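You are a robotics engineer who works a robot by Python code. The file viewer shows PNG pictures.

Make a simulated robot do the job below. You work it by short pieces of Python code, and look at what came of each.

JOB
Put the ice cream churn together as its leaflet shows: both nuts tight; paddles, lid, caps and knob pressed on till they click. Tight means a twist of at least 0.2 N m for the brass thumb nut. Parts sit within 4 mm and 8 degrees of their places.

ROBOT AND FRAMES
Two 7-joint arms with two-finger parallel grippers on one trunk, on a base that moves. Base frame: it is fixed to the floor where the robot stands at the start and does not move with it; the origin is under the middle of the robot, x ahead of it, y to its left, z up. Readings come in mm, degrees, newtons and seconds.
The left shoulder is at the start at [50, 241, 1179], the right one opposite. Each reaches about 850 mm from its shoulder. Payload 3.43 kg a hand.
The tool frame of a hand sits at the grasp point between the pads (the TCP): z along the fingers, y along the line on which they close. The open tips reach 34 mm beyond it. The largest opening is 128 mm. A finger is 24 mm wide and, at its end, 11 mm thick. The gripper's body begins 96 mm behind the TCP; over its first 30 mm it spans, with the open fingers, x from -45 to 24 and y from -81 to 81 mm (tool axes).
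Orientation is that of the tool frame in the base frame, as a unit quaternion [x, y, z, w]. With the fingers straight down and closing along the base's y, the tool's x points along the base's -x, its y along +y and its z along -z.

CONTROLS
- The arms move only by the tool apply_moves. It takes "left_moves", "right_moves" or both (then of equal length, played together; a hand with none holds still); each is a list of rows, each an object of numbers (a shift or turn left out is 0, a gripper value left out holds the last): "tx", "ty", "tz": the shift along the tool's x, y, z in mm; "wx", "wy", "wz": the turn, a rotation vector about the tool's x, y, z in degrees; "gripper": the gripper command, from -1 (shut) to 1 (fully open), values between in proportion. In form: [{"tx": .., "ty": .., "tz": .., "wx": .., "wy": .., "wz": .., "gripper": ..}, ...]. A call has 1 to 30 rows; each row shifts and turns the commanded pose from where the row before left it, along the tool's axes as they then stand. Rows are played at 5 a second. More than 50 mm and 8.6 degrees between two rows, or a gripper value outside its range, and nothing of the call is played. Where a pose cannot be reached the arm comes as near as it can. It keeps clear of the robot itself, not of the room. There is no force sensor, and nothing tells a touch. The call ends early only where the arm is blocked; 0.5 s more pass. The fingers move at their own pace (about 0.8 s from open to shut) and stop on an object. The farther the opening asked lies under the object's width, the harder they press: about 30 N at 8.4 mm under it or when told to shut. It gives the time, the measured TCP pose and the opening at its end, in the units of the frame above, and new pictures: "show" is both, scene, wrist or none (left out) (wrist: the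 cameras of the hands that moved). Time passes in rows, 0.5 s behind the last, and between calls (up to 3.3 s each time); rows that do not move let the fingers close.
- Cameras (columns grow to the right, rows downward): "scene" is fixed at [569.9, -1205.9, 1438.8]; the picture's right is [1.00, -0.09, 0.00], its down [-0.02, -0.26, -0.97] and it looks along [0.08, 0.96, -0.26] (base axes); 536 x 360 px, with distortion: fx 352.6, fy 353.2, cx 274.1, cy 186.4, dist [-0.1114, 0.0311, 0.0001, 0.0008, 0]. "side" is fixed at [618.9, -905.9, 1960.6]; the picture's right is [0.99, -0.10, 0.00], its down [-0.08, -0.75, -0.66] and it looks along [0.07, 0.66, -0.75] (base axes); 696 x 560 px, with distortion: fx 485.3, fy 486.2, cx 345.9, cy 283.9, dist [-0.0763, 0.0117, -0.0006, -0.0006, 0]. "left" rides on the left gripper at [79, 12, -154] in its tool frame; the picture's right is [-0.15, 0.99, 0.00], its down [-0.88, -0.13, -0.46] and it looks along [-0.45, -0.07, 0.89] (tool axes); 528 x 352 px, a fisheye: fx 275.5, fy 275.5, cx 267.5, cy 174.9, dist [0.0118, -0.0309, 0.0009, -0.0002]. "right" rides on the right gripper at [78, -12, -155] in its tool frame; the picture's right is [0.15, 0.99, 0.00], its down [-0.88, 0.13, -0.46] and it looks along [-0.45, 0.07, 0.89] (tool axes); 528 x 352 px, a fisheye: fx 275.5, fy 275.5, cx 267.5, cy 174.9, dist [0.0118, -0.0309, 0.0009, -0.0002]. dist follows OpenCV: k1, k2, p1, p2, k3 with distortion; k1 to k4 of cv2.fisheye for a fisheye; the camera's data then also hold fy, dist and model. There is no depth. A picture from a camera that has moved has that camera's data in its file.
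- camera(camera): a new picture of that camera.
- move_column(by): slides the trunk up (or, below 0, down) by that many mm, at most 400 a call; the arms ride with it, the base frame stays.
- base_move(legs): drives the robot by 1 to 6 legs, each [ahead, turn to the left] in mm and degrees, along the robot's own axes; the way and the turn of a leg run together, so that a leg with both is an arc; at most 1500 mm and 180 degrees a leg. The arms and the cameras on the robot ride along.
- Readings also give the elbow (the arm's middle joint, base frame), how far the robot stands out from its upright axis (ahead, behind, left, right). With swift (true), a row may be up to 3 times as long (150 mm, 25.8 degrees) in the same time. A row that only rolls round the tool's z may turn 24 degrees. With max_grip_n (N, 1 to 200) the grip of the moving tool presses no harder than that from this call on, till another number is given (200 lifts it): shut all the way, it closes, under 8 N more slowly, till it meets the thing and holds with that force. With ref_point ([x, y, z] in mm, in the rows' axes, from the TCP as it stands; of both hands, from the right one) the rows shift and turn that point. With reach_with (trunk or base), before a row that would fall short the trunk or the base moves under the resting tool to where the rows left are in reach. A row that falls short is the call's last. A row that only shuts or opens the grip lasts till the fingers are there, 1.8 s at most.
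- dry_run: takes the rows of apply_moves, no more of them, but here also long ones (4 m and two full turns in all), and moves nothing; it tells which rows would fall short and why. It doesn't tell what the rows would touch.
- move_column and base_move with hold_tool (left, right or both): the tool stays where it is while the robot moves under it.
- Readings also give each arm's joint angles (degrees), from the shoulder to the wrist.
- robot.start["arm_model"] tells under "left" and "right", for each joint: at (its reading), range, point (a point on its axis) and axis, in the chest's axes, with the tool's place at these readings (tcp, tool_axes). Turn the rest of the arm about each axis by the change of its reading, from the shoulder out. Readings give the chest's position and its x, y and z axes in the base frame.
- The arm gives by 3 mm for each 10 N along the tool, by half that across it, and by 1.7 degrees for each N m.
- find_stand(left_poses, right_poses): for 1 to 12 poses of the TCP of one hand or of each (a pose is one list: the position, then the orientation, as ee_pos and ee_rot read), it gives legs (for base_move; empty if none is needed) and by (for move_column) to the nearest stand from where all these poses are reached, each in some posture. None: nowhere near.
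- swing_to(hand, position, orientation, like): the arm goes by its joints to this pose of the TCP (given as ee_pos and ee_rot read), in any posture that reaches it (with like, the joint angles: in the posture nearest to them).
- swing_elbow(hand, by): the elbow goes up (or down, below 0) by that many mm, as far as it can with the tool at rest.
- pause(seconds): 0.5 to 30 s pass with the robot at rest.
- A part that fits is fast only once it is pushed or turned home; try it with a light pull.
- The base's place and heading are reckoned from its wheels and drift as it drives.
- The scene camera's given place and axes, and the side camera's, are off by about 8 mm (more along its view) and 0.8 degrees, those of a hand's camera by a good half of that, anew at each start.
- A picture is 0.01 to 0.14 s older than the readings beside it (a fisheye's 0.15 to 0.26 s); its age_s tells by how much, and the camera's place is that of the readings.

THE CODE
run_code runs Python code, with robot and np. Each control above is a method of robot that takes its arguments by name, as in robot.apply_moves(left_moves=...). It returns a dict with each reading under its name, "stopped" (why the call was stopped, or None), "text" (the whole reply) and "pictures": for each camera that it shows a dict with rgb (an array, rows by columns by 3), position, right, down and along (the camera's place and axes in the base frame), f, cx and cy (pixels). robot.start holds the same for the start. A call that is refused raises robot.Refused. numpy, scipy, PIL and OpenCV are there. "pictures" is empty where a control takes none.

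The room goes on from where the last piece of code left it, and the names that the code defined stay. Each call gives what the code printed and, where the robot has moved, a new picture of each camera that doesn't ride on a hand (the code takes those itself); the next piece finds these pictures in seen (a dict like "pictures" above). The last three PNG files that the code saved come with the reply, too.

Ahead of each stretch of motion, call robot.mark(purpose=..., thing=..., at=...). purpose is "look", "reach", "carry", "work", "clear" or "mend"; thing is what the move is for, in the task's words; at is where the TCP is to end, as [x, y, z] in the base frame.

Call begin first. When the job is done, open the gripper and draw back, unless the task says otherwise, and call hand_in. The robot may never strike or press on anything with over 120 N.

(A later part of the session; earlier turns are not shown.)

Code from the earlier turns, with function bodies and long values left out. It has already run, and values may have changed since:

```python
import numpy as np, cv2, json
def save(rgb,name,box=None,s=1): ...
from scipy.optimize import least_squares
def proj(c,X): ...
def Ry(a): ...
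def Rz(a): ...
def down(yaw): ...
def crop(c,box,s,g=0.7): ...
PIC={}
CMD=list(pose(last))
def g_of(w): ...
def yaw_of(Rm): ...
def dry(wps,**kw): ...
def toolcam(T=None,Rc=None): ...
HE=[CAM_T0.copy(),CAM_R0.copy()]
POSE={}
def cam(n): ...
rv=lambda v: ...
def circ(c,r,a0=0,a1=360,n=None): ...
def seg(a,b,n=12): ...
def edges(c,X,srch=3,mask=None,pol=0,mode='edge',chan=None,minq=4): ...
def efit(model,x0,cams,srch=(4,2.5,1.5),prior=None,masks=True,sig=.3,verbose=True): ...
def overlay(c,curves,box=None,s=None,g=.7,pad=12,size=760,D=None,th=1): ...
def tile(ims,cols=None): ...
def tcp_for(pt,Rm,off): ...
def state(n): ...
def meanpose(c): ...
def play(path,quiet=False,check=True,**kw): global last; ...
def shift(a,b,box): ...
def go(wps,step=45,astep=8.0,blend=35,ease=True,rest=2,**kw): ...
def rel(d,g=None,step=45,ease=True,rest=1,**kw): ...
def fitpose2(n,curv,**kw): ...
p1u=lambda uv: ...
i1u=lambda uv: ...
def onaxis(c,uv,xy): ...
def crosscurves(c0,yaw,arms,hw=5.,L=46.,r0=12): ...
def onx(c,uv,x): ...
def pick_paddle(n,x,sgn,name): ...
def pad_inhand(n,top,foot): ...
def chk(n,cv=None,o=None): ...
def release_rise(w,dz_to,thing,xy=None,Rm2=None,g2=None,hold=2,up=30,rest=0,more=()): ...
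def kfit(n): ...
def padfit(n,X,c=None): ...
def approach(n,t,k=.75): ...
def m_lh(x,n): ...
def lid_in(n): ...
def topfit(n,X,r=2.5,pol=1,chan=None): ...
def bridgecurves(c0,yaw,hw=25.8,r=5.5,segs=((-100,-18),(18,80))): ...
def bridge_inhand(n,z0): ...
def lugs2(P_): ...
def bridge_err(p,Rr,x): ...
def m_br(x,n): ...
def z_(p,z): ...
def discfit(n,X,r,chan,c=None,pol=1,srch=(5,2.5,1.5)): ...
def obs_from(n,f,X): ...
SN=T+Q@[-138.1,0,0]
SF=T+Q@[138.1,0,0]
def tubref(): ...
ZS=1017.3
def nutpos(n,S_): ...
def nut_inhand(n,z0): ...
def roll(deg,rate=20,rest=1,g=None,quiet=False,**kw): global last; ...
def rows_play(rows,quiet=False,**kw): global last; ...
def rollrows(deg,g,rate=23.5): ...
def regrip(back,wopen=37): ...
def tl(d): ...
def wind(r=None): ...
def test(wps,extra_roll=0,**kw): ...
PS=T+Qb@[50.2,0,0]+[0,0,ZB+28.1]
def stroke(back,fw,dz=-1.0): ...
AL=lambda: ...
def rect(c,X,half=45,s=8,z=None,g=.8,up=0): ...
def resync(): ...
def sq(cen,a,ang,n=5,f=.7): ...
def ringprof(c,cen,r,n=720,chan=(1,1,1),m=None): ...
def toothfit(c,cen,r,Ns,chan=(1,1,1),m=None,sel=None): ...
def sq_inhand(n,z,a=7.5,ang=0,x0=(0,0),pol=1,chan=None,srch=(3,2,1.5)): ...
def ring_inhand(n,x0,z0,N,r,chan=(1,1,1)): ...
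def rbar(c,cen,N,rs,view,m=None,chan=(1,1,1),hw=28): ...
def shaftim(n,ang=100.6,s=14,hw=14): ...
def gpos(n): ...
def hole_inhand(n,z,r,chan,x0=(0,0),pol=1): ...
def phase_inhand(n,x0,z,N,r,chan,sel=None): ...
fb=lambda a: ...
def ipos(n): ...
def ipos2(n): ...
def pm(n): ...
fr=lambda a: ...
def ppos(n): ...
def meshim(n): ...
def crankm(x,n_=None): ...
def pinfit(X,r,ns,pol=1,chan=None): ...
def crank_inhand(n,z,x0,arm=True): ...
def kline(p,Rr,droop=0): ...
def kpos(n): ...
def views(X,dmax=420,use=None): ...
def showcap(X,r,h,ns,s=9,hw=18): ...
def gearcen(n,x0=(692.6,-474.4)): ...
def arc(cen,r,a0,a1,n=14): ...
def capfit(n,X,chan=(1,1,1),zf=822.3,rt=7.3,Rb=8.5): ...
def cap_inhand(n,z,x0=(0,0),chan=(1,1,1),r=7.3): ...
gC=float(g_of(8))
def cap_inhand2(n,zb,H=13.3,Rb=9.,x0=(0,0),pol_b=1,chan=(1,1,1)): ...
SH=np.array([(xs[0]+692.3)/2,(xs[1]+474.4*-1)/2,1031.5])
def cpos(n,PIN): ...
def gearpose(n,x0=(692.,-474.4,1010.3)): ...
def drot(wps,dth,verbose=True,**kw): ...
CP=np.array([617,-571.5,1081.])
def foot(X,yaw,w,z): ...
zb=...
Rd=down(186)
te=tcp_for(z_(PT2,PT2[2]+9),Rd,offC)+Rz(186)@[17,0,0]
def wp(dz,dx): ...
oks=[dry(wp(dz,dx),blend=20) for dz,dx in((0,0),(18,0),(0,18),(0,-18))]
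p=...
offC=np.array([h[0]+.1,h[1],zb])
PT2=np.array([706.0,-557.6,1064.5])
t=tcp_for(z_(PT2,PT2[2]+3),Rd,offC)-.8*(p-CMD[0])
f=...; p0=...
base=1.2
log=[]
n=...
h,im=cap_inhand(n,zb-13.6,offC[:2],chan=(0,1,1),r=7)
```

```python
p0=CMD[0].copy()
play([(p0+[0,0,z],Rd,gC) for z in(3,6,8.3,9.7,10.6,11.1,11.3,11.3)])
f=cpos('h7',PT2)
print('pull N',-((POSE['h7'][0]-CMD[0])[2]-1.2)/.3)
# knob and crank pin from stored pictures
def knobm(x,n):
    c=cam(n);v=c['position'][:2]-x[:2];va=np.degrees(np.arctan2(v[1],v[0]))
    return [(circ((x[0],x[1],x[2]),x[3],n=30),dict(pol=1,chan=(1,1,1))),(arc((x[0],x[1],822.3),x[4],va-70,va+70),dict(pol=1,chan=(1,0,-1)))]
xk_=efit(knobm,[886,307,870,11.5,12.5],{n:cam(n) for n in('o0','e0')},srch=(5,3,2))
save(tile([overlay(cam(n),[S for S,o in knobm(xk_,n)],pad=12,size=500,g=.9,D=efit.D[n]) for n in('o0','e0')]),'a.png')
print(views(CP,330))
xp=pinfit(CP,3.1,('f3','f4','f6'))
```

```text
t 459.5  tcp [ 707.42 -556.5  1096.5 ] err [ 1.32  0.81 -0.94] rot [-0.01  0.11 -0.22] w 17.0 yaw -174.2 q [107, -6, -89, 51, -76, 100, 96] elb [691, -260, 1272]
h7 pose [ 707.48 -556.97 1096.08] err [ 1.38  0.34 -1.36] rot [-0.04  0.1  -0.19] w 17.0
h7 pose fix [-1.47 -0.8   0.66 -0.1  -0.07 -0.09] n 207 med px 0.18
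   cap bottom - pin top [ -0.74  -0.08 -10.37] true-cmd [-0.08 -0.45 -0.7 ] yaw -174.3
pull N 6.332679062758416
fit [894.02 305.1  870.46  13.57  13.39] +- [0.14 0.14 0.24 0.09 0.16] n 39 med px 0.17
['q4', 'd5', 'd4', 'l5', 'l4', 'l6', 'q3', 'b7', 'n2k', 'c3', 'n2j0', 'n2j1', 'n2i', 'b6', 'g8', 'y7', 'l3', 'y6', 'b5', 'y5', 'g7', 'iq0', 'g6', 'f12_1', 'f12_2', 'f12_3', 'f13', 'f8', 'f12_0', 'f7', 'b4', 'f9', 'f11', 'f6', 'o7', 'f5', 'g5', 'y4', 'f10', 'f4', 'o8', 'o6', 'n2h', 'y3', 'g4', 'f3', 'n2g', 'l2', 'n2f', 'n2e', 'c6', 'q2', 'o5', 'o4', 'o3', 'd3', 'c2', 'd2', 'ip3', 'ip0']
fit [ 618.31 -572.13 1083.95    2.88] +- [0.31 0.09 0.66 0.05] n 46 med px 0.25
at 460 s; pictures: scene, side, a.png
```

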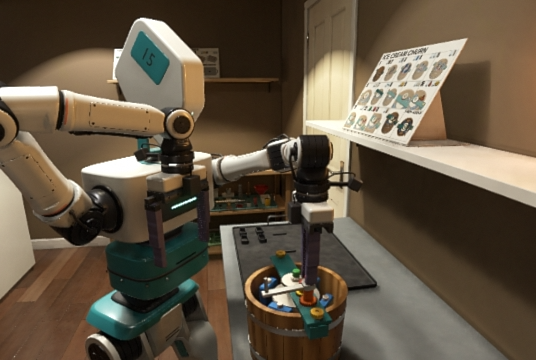

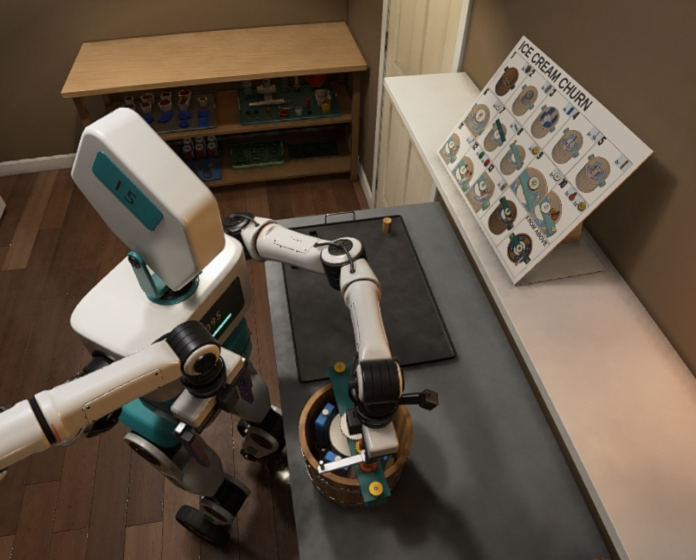

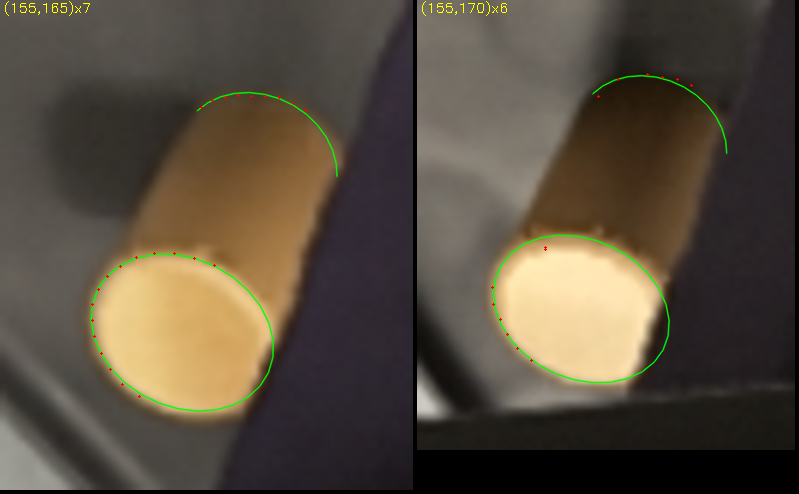

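```python
KN=np.array([894.,305.,870.5]);Rk=down(184);hov=z_(KN,924)
p0=CMD[0].copy()
wps=[(p0+[0,0,28],CMD[1],g_of(30)),(np.array([738,-430,1122.]),down(186),None),(np.array([790,-190,1050.]),down(185),None),(np.array([862,130,955.]),Rk,g_of(42)),(hov+[-4,-24,8],Rk,None),(hov,Rk,None)]
if dry(wps+[(z_(KN,876),Rk)],blend=22):
    robot.mark(purpose='clear',thing='second red cap',at=[float(v) for v in p0+[0,0,28]])
    rows_play([dict(tz=1.9,gripper=gC),dict(gripper=float(g_of(30)))],quiet=True)
    robot.mark(purpose='reach',thing='wooden knob',at=[float(v) for v in z_(KN,876)])
    go(wps,blend=22)
    c=state('w0')
    save(crop(c,(0,0,528,352),2,.8),'a.png')
    x=efit(knobm,[KN[0],KN[1],870.5,13.2,13.4],{'w0':cam('w0')},srch=(4,2,1.5),prior=[5,5,1,.5,.3])
    save(overlay(cam('w0'),[S for S,o in knobm(x,'w0')],pad=12,size=600,g=.9,D=efit.D['w0']),'b.png')
```

```text
24 rows: every row is in reach
t 465.6  tcp [896.05 305.04 925.1 ] err [2.05 0.04 1.1 ] rot [-0.12  0.11  0.18] w 40.8 yaw -175.8 q [95, 99, -98, 52, -88, 87, -10] elb [608, 213, 1175]
w0 pose [896.66 305.43 924.96] err [2.66 0.43 0.96] rot [-0.23  0.05  0.12] w 40.8
fit [894.89 304.82 871.06  13.98  13.46] +- [0.27 0.09 0.73 0.09 0.21] n 45 med px 0.14
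at 466 s; pictures: scene, side, a.png, b.png
```

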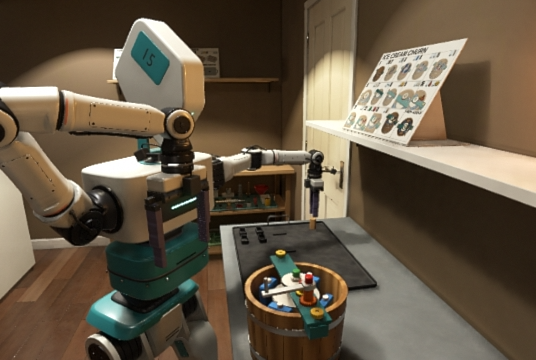

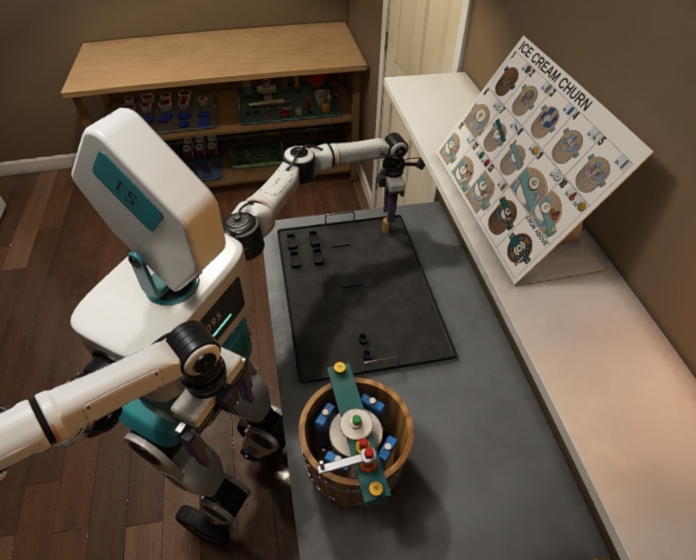

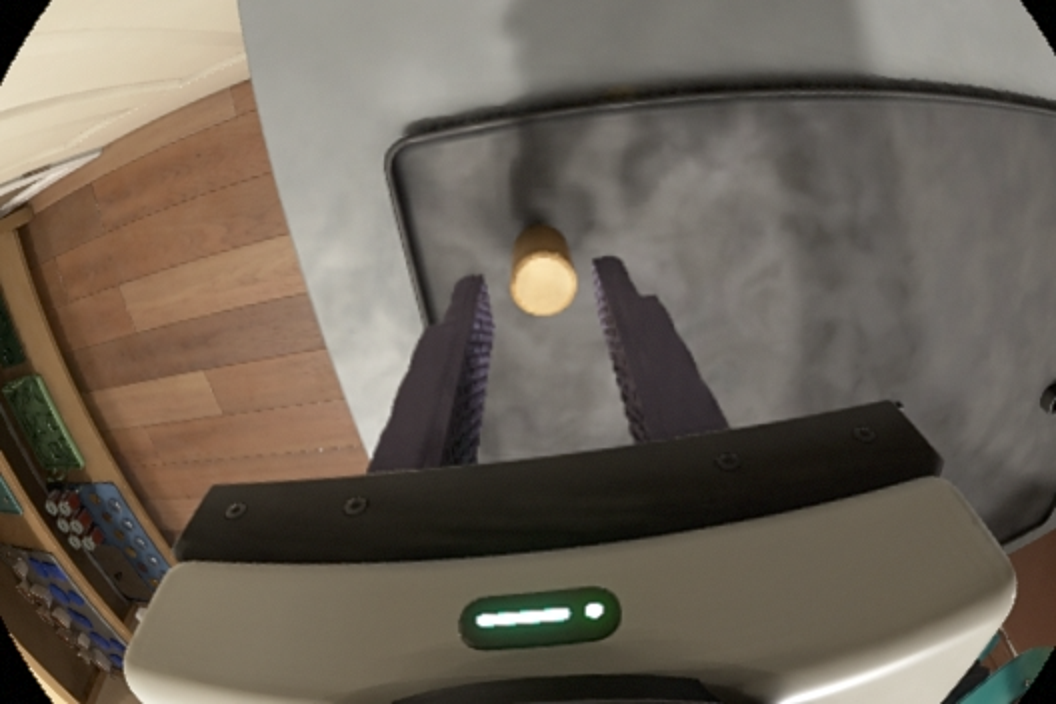

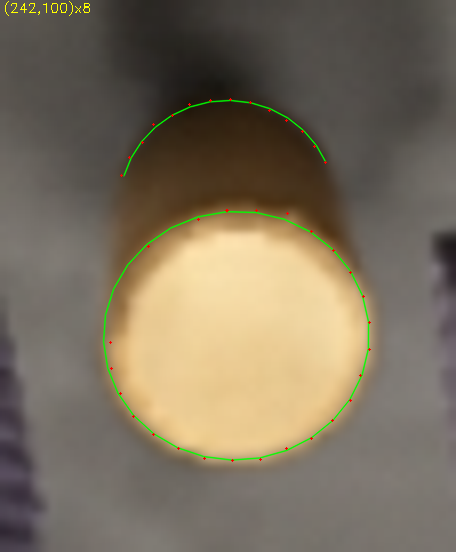

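```python
KC=np.array([x[0],x[1],871.])
t=approach('w0',z_(KC,876),k=.7)
go([(t+[0,0,8],Rk,g_of(40)),(t,Rk)],step=16,blend=0)
c=state('w1');p,Rr=meanpose(c);e=Rr.T@(KC-p);print('expected',e)
def knob_inhand(n,zb,x0=(0,0),H=48.7,pol_b=-1,chb=(1,0,-1),top=True,Rb=13.9):
    tc=toolcam(*HE);tc['rgb']=PIC[n]['rgb']
    m=lambda x,n_:[(circ((x[0],x[1],zb-H),x[2],n=36),dict(pol=-1,chan=(1,1,1))),(arc((x[3],x[4],zb),Rb,-50,50),dict(pol=pol_b,chan=chb))]
    x=efit(m,[x0[0],x0[1],13.9,x0[0],x0[1]],{n:tc},srch=(3,2,1.5),prior=[5,5,.4,5,5],masks=False)
    return x,overlay(tc,[S for S,o in m(x,0)],pad=12,size=560,g=.8,D=efit.D[n])
h,im=knob_inhand('w1',p[2]-822.3,e[:2]);save(im,'a.png')
if abs(h[1])<3 and abs(h[0])<3:
    gW=float(g_of(18))
    rows_play([dict(tx=float(h[0]*.5),ty=float((h[1]+.2)*.7),gripper=float(g_of(33))),dict(gripper=gW)])
    c=state('w2');zb=meanpose(c)[0][2]-822.3;print('bottom in tool',zb)
    h,im2=knob_inhand('w2',zb);save(tile([im,im2]),'a.png')
```

```text
t 467.1  tcp [895.76 305.34 874.9 ] err [ 2.73  0.82 -0.43] rot [ 0.    0.   -0.28] w 40.8 yaw -176.3 q [90, 97, -107, 51, -79, 77, -12] elb [618, 209, 1176]
w1 pose [896.38 304.71 875.24] err [ 3.34  0.19 -0.09] rot [-0.06 -0.05 -0.28] w 40.8
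expected [-1.48 -0.22  4.23]
fit [-1.97  0.16 13.81 -2.13 -0.54] +- [0.07 0.08 0.05 0.15 0.25] n 49 med px 0.18
t 468.0  tcp [895.55 304.84 877.  ] err [3.49 0.64 1.67] rot [ 0.    0.   -0.17] w 26.7 yaw -176.2 q [90, 97, -107, 51, -79, 77, -12] elb [616, 211, 1173]
w2 pose [895.29 305.15 876.6 ] err [3.22 0.94 1.28] rot [-0.09 -0.04 -0.21] w 26.7
bottom in tool 54.3046924452899
fit [-1.08  0.01 13.89 -1.39 -0.24] +- [0.07 0.1  0.06 0.1  0.2 ] n 47 med px 0.19
at 468 s; pictures: scene, side, a.png
```

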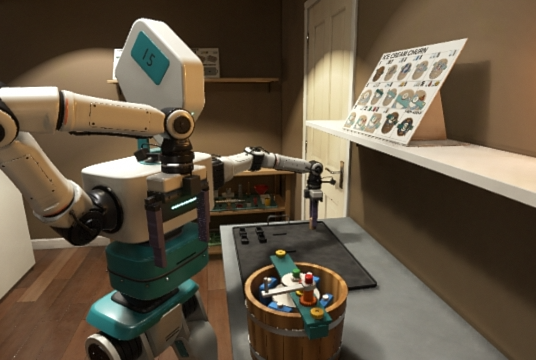

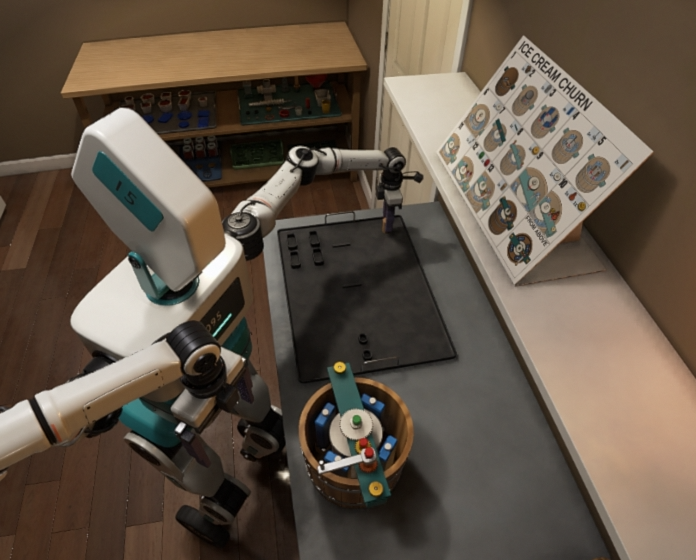

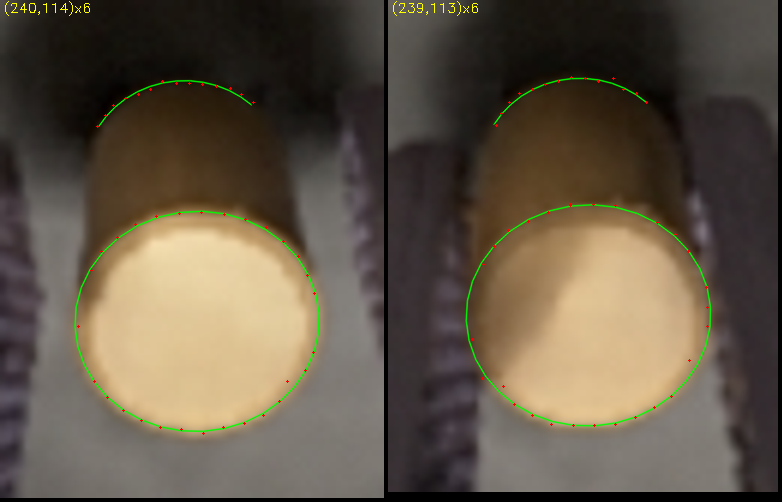

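```python
offW=np.array([-1.25,-.15,zb]);Rd=down(189);CP=np.array([617.2,-572.,1080.5])
robot.mark(purpose='carry',thing='wooden knob',at=[float(v) for v in z_(CP,1049+zb)])
p0=CMD[0].copy();tw=tcp_for(z_(CP,CP[2]+11),Rd,offW);te=tw+Rz(99)@[42,0,0]
wps=[(p0+[0,0,30],CMD[1]),(np.array([858,130,950.]),down(185)),(np.array([780,-190,1065.]),down(187)),(np.array([660,-420,1135.]),Rd),(te,Rd)]
if dry(wps+[(tw,Rd),(tw-[0,0,55],Rd)],blend=22):
    go(wps,blend=22,rest=2)
    c=state('w3');p,Rr=fitpose2('w3',tubref());print('true-cmd',p-CMD[0],yaw_of(Rr))
    c=cam('w3');h,im=knob_inhand('w3',zb,offW[:2],pol_b=0,chb=None)
    save(overlay(c,[circ(CP,3.1),circ(z_(CP,1048),3.1),circ(z_(PT2,PT2[2]-10.3+13.6),7)],box=(170,0,400,200),s=5,g=.9),'a.png');save(im,'b.png')
```

```text
25 rows: every row is in reach
t 473.4  tcp [ 611.75 -530.31 1144.3 ] err [-0.14  0.16 -1.5 ] rot [-0.02  0.23 -0.12] w 26.7 yaw -171.1 q [115, -4, -85, 69, -68, 102, 117] elb [684, -243, 1310]
w3 pose [ 611.03 -529.97 1144.36] err [-0.85  0.5  -1.44] rot [-0.03  0.2  -0.14] w 26.7
w3 pose fix [-0.24 -0.57  0.35 -0.02 -0.02  0.  ] n 179 med px 0.16
true-cmd [-1.09 -0.07 -1.09] -171.1327640411219
fit [-2.16 -0.48 12.56 -1.3  -0.09] +- [0.08 0.09 0.06 0.1  0.16] n 54 med px 0.19
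at 473 s; pictures: scene, side, a.png, b.png
```

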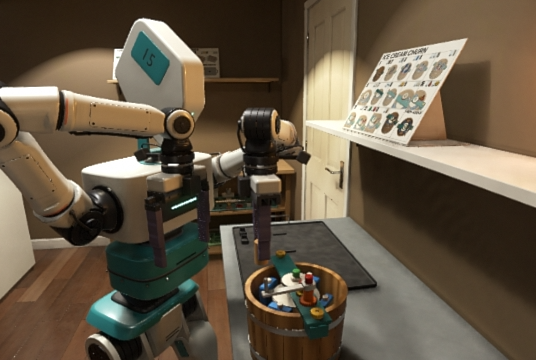

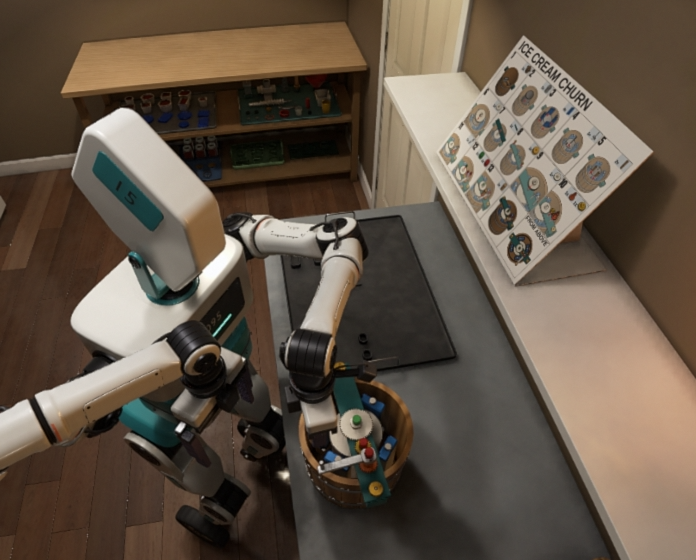

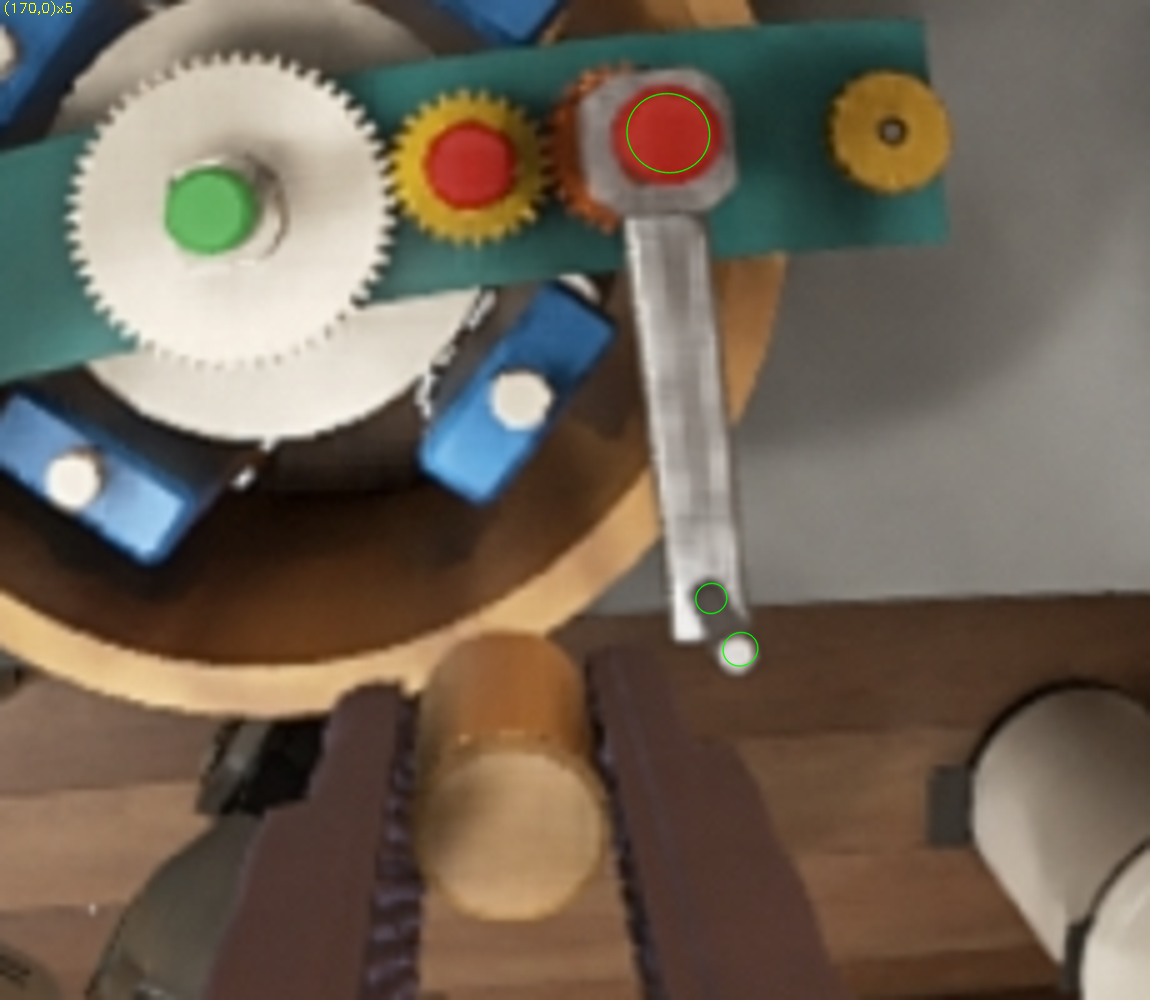

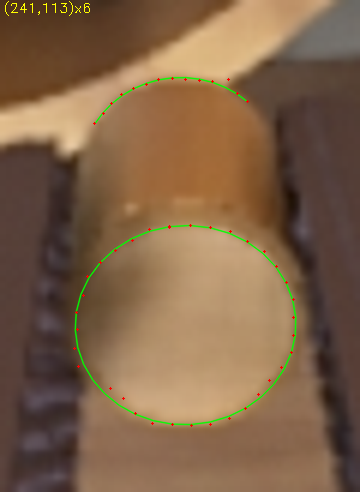

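```python
xp=pinfit(CP,3.0,('f3','f4','f6','f10','w3'))
x1=topfit('w3',z_(xp[:3],xp[2]),3.0);print(x1)
save(tile([overlay(cam(n),[circ(xp[:3],xp[3])],pad=14,size=300,g=.9) for n in('f3','f4','f10','w3')]),'a.png')
CP=np.array([x1[0],x1[1],xp[2]]);print(CP,np.linalg.norm((CP-PT2)[:2]),np.degrees(np.arctan2(*(CP-PT2)[1::-1]))%360)
```

```text
fit [ 613.79 -572.57 1071.7     3.11] +- [0.18 0.07 0.33 0.03] n 96 med px 0.19
[ 613.3  -573.06    3.14]
[ 613.3  -573.06 1071.7 ] 93.98089743658204 189.47051929634648
at 473 s; pictures: a.png
```

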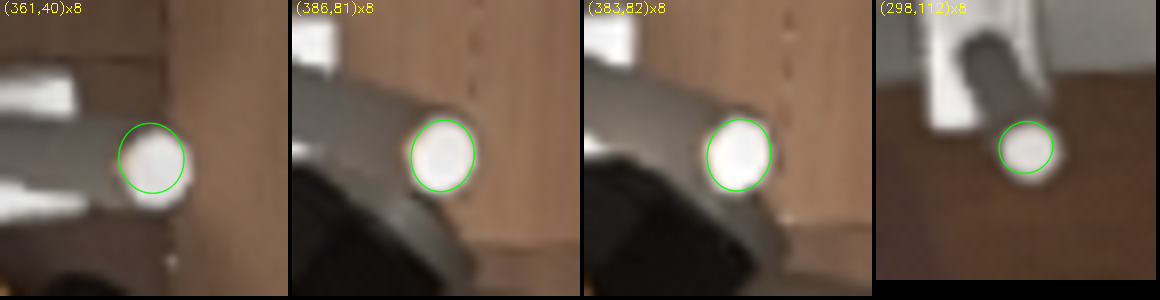

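```python
def crank_pts(x):
    cx,cy,cz,ang,dr=x[:5];Rm=Rz(ang)@Ry(dr);o=np.array([cx,cy,cz])   # origin: centre of the head's underside
    f=lambda V:o+np.array(V,float)@Rm.T
    return f
print(Ry(10)@[1,0,0])
def crank_model(x,n):
    f=crank_pts(x)
    out=[(f(circ((90,0,39),3.1,n=20)),dict(pol=1))]
    out+=[(f(seg(np.array([78,7.1,6.6]),np.array([20,7.1,6.6]),12)),dict(pol=0)),(f(seg(np.array([20,-7.1,6.6]),np.array([78,-7.1,6.6]),12)),dict(pol=0))]
    out+=[(f(S),dict(pol=0)) for k,S in enumerate(sq((0,0,11.4),27.4,0,n=5,f=.35)) if k!=0]
    return out
ims=[]
for n in('f4','f10','w3'):
    x=efit(crank_model,[705.5,-557.6,1041.6,189.3,3],{n:cam(n)},srch=(3,2,1.5),prior=[1.5,1.5,.7,5,10]);print(n,'pin top',crank_pts(x)([90,0,39]))
    ims.append(overlay(cam(n),[S for S,o in crank_model(x,n)],pad=10,size=620,g=.9,D=efit.D[n]))
save(tile(ims[1:]),'a.png')
sc=robot.camera(camera='scene')['pictures']['scene'];box=(255,262,330,320)
f=crank_pts([705.9,-557.6,1041.6,189.3,0])
L_=[f([[14,s*7.1,6.6],[98,s*7.1,6.6]]) for s in(1,-1)]+[f([[90,0,6.6],[90,0,39]])]
d=np.array([-4.,-1.]);
save(tile([crop(sc,box,10,.8),overlay(sc,L_+[circ(z_(PT2,1067.8),7),circ(z_(SF,ZS),13)],box=box,s=10,g=.8)]),'b.png')
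```

```text
[ 0.98  0.   -0.17]
fit [ 705.56 -557.05 1040.68  189.46    5.13] +- [0.2  0.23 0.98 0.32 1.22] n 64 med px 0.21
f4 pin top [ 613.69 -572.35 1071.47]
fit [ 705.53 -557.15 1041.09  189.19    6.  ] +- [0.14 0.18 0.73 0.24 0.9 ] n 64 med px 0.22
f10 pin top [ 613.15 -572.09 1070.48]
fit [ 705.31 -557.57 1041.46  189.09    2.91] +- [0.24 0.15 0.54 0.24 1.57] n 64 med px 0.15
w3 pin top [ 614.6  -572.07 1075.84]
at 473 s; pictures: a.png, b.png
```

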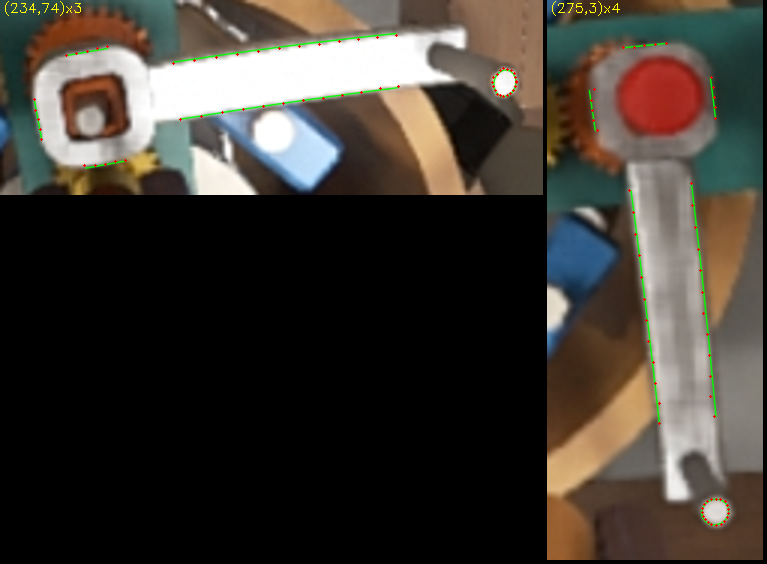

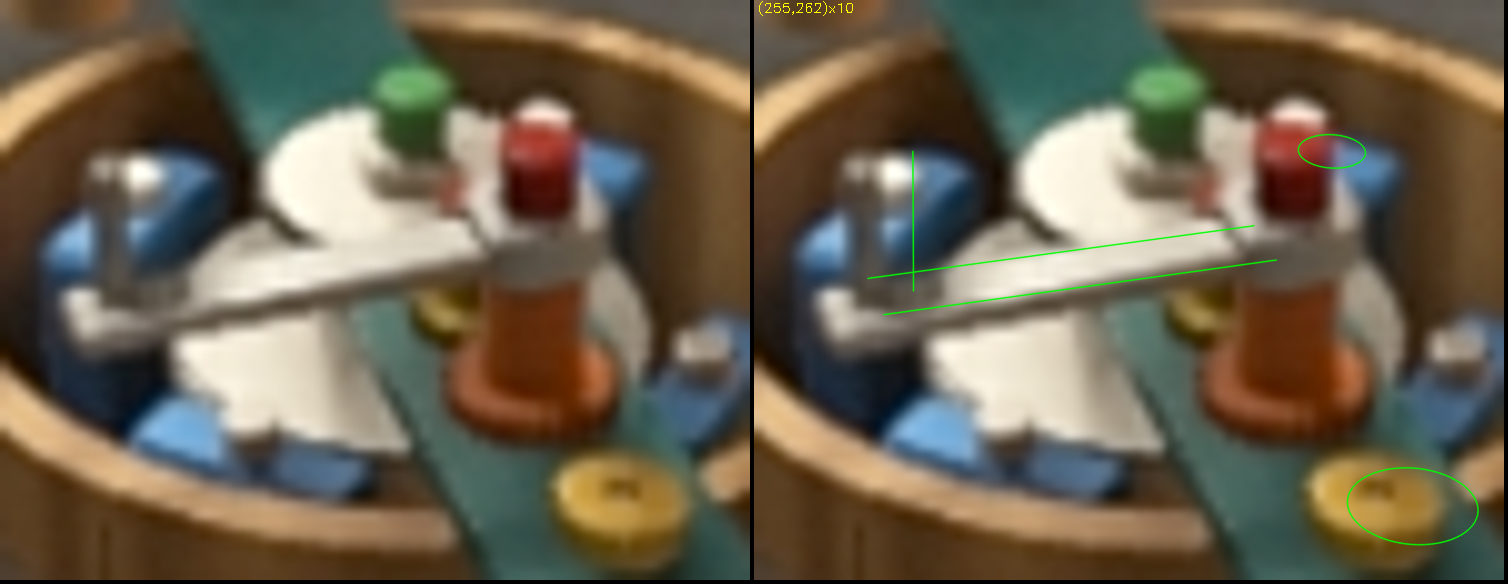

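```python
def recam(c0,x):
    c=dict(c0);Rm=rv(x[3:6]);c['position']=np.array(c0['position'])+x[:3]
    for k in('right','down','along'): c[k]=Rm@np.array(c0[k])
    return c
def calib(c0,curv,x0=np.zeros(6),srch=(6,3,1.5,1.2)):
    x=np.array(x0,float)
    for sr in srch:
        D=[edges(recam(c0,x),X,sr,None,**o) for X,o in curv]
        def res(x):
            c=recam(c0,x);return np.concatenate([x[:3]/8,x[3:]/.8]+[((proj(c,X)-e)*nr).sum(1)[ok]/.4 for (X,o),(e,nr,ok) in zip(curv,D)])
        s=least_squares(res,x,loss='cauchy',f_scale=1.5);x=s.x
    print('cam fix',x,len(s.fun),'med px %.2f'%(np.median(np.abs(s.fun[6:]))*.4));return recam(c0,x),D
extraC=[(circ(z_(SF,ZS),13,n=20),dict(pol=1,chan=(1,0,-1))),(circ(z_(SN,ZS),13,n=20),dict(pol=1,chan=(1,0,-1)))]
sd=robot.camera(camera='side')['pictures']['side']
# start from the offset of the far nut
def startx(c0,X,uv):
    u=proj(c0,X);f=c0['f'];return np.r_[0,0,0,np.degrees((-(uv[0]-u[0])*np.array(c0['down'])+(uv[1]-u[1])*np.array(c0['right']))/f)]
x0=startx(sc,z_(SF,ZS),(255+62.0-.5,262+49.3-.5));print(proj(recam(sc,x0),z_(SF,ZS)))
scC,D=calib(sc,tubref()+extraC,x0,srch=(2.5,1.5,1.2))
im1=overlay(scC,[X for X,o in tubref()+extraC],box=(238,242,356,345),s=8,g=.8,D=D)
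save(im1,'a.png')
ims=[]
for dr in(0,3,5.5):
    f=crank_pts([705.6,-557.6,1041.6,189.3,dr])
    L_=[f([[14,s*7.1,6.6],[98,s*7.1,6.6]]) for s in(1,-1)]+[f(circ((90,0,39),3.1)),f([[90,0,6.6],[90,0,39]]),circ(z_(PT2,1067.8),7)]
    ims.append(overlay(scC,L_,box=(257,270,322,302),s=14,g=.8))
save(tile(ims,1),'b.png')
```

```text
[316.47 310.56]
cam fix [ 4.67  4.92 -2.86 -0.13  0.2  -0.51] 268 med px 0.12
at 473 s; pictures: a.png, b.png
```

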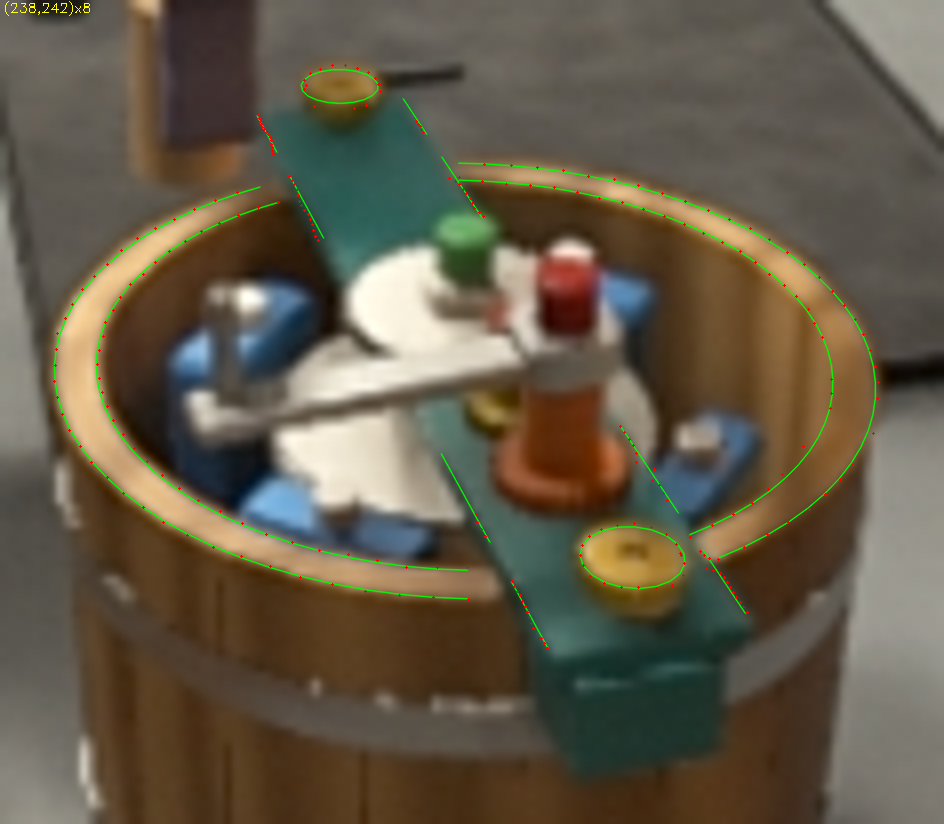

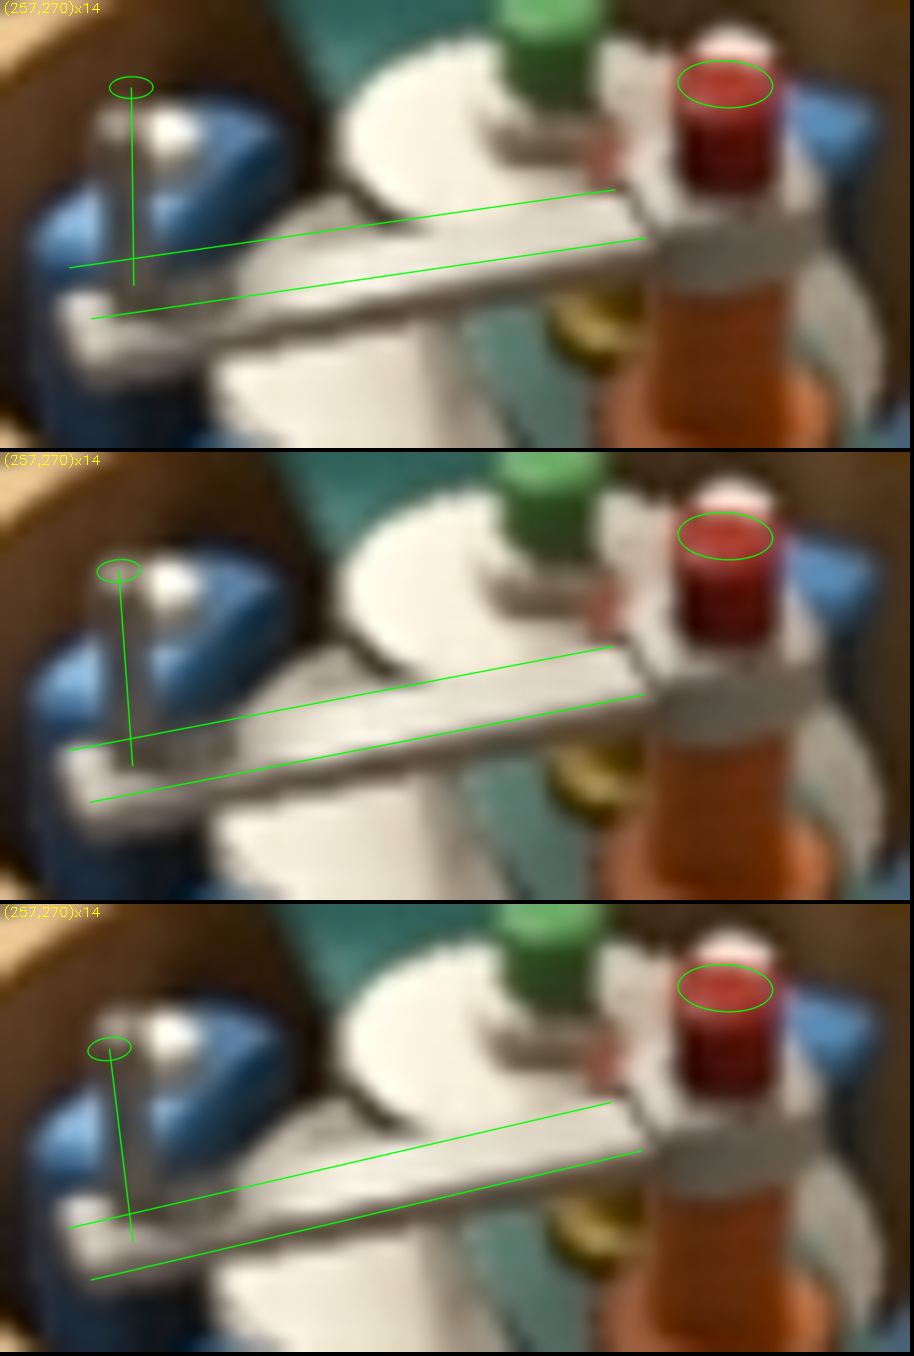

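```python
x1=topfit('w3',np.array([614.6,-572.1,1075.4]),3.1);CP=np.array([x1[0],x1[1],1075.4]);print(CP)
AX=Rz(189.3)@[0,1,0]
def lean(a): return rv(AX*a)@down(189)
Rw=lean(3.2);ax=-Rw[:,2];print(ax)
offW=np.array([-1.3,-.12,zb])
def wpos(n):
    c=state(n);p,Rr=fitpose2(n,tubref());f=p+Rr@offW-CP;s=f@ax;lat=f-s*ax
    print('   knob bottom - pin top: along %.2f'%s,'lateral',lat,'true-cmd',p-CMD[0],'lean %.2f'%np.degrees(np.arcsin(-Rr[:,2]@(Rz(189.3)@[1,0,0]))));return s,lat
t=tcp_for(CP+3.5*ax,Rw,offW)-.7*(p-CMD[0])
wps=[(t+7*ax+[0,4,0],Rw),(t,Rw)]
if dry(wps+[(t-45*ax,Rw)]):
    go(wps,step=14,blend=4,rest=2)
    s,lat=wpos('w4')
    save(overlay(cam('w4'),[circ(CP,3.1),circ(z_(PT2,1067.8),7)],box=(200,0,340,200),s=5,g=.9),'a.png')
    sc=robot.camera(camera='scene')['pictures']['scene'];save(crop(sc,(250,255,325,305),12,.8),'b.png')
```

```text
[ 614.5  -572.32 1075.4 ]
[-0.06 -0.01  1.  ]
4 rows: every row is in reach
t 474.9  tcp [ 613.24 -572.02 1132.3 ] err [-0.14  0.68 -1.65] rot [ 0.06  0.1  -0.11] w 26.7 yaw -171.1 q [115, -13, -88, 55, -71, 102, 111] elb [651, -283, 1306]
w4 pose [ 613.69 -572.58 1132.52] err [ 0.31  0.12 -1.43] rot [ 0.05  0.13 -0.13] w 26.7
w4 pose fix [-0.51 -0.26  0.44 -0.   -0.02 -0.21] n 188 med px 0.17
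   knob bottom - pin top: along 3.24 lateral [ 0.44 -0.06  0.02] true-cmd [-0.2  -0.14 -0.99] lean 3.10
at 475 s; pictures: scene, side, a.png, b.png
```

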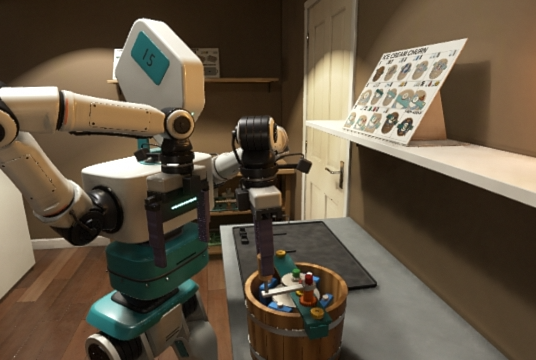

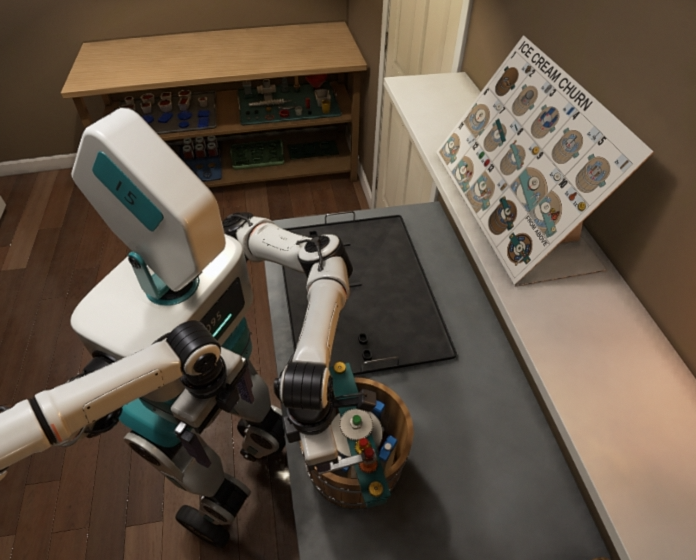

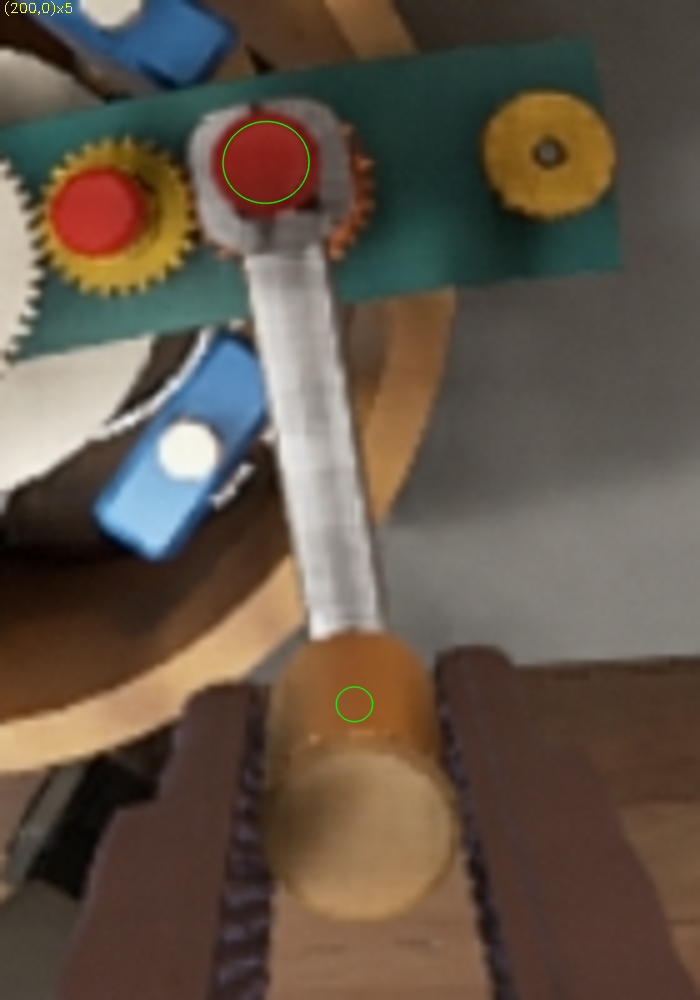

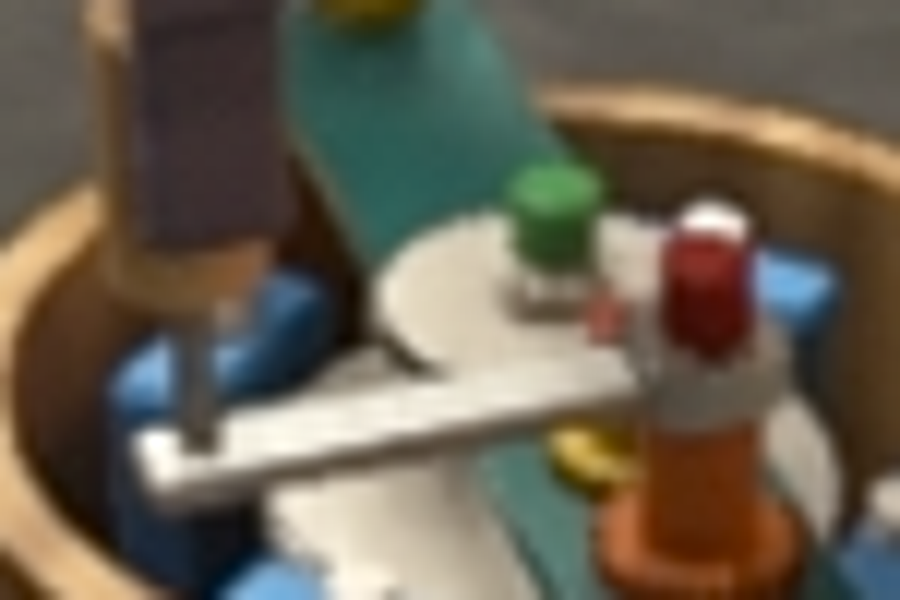

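```python
SC0=sc['rgb'].copy()
def armdrop(box=(272,283,292,296)):
    s_=robot.camera(camera='scene')['pictures']['scene'];a=shift(SC0,s_['rgb'],box);cp=shift(SC0,s_['rgb'],(303,270,315,283));ref=shift(SC0,s_['rgb'],(308,304,330,325))
    print('   scene px: arm',a,'red cap',cp,'nut',ref);return s_
p0=CMD[0].copy();d=-.6*lat
go([(p0+d-1*ax,Rw),(p0+d-8.5*ax,Rw)],step=2.3,blend=0,rest=2)
s,lat=wpos('w5');s5=armdrop()
save(tile([crop(sc,(250,255,325,305),8,.8),crop(s5,(250,255,325,305),8,.8)]),'a.png')
```

```text
t 476.6  tcp [ 616.03 -573.23 1125.9 ] err [ 2.45 -0.64  0.45] rot [ 0.06  0.21 -0.11] w 26.7 yaw -171.1 q [114, -13, -88, 56, -71, 101, 112] elb [654, -282, 1300]
w5 pose [ 615.36 -572.71 1125.52] err [ 1.78 -0.13  0.08] rot [ 0.01  0.15 -0.14] w 26.7
w5 pose fix [-1.2  -0.41 -0.01 -0.01 -0.02 -0.08] n 189 med px 0.16
   knob bottom - pin top: along -4.24 lateral [ 0.99 -0.45  0.05] true-cmd [ 0.57 -0.54  0.07] lean 3.07
   scene px: arm [0.12 0.01] red cap [0.02 0.05] nut [-0.1  -0.07]
at 477 s; pictures: scene, side, a.png
```

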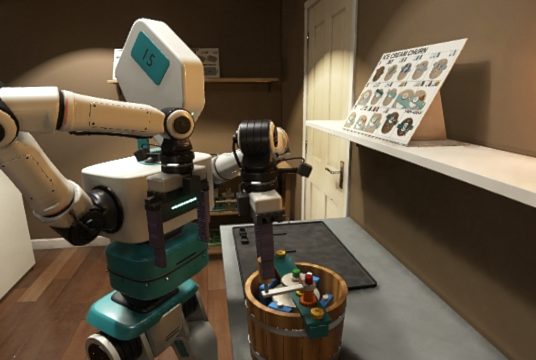

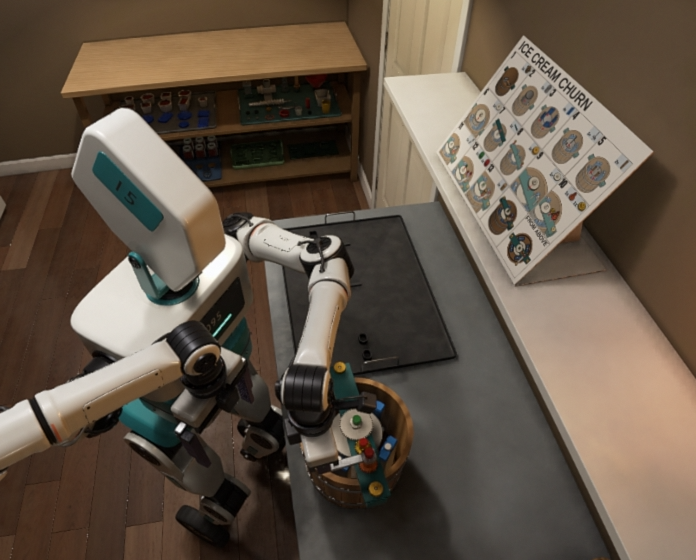

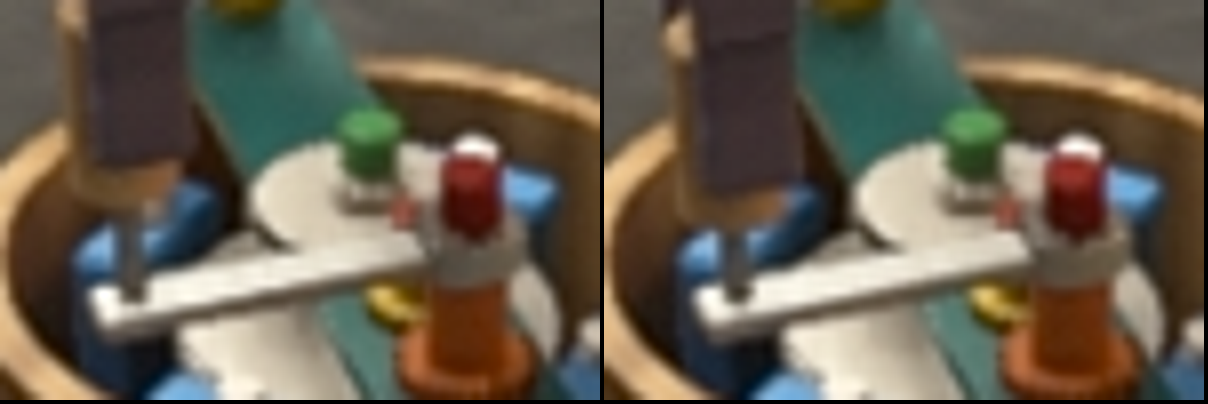

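```python
p0=CMD[0].copy();d=-.6*lat
go([(p0+d-2.5*ax,Rw),(p0+d-22*ax,Rw)],step=5,blend=0,rest=2)
s,lat=wpos('w6');s6=armdrop((276,283,294,296))
save(tile([crop(sc,(250,255,325,305),8,.8),crop(s6,(250,255,325,305),8,.8)]),'a.png')
```

```text
t 478.3  tcp [ 614.44 -572.32 1103.1 ] err [ 0.24 -0.2  -0.35] rot [ 0.06  0.21 -0.11] w 26.7 yaw -171.1 q [112, -12, -89, 59, -72, 99, 113] elb [663, -280, 1294]
w6 pose [ 615.01 -572.08 1102.62] err [ 0.81  0.04 -0.84] rot [ 0.04  0.22 -0.16] w 26.7
w6 pose fix [-0.44 -0.01  0.61 -0.01 -0.02 -0.12] n 190 med px 0.18
   knob bottom - pin top: along -26.53 lateral [0.12 0.4  0.01] true-cmd [ 0.38  0.03 -0.23] lean 3.01
   scene px: arm [ 0.07 -0.11] red cap [0.32 0.31] nut [-0.06 -0.12]
at 478 s; pictures: scene, side, a.png
```

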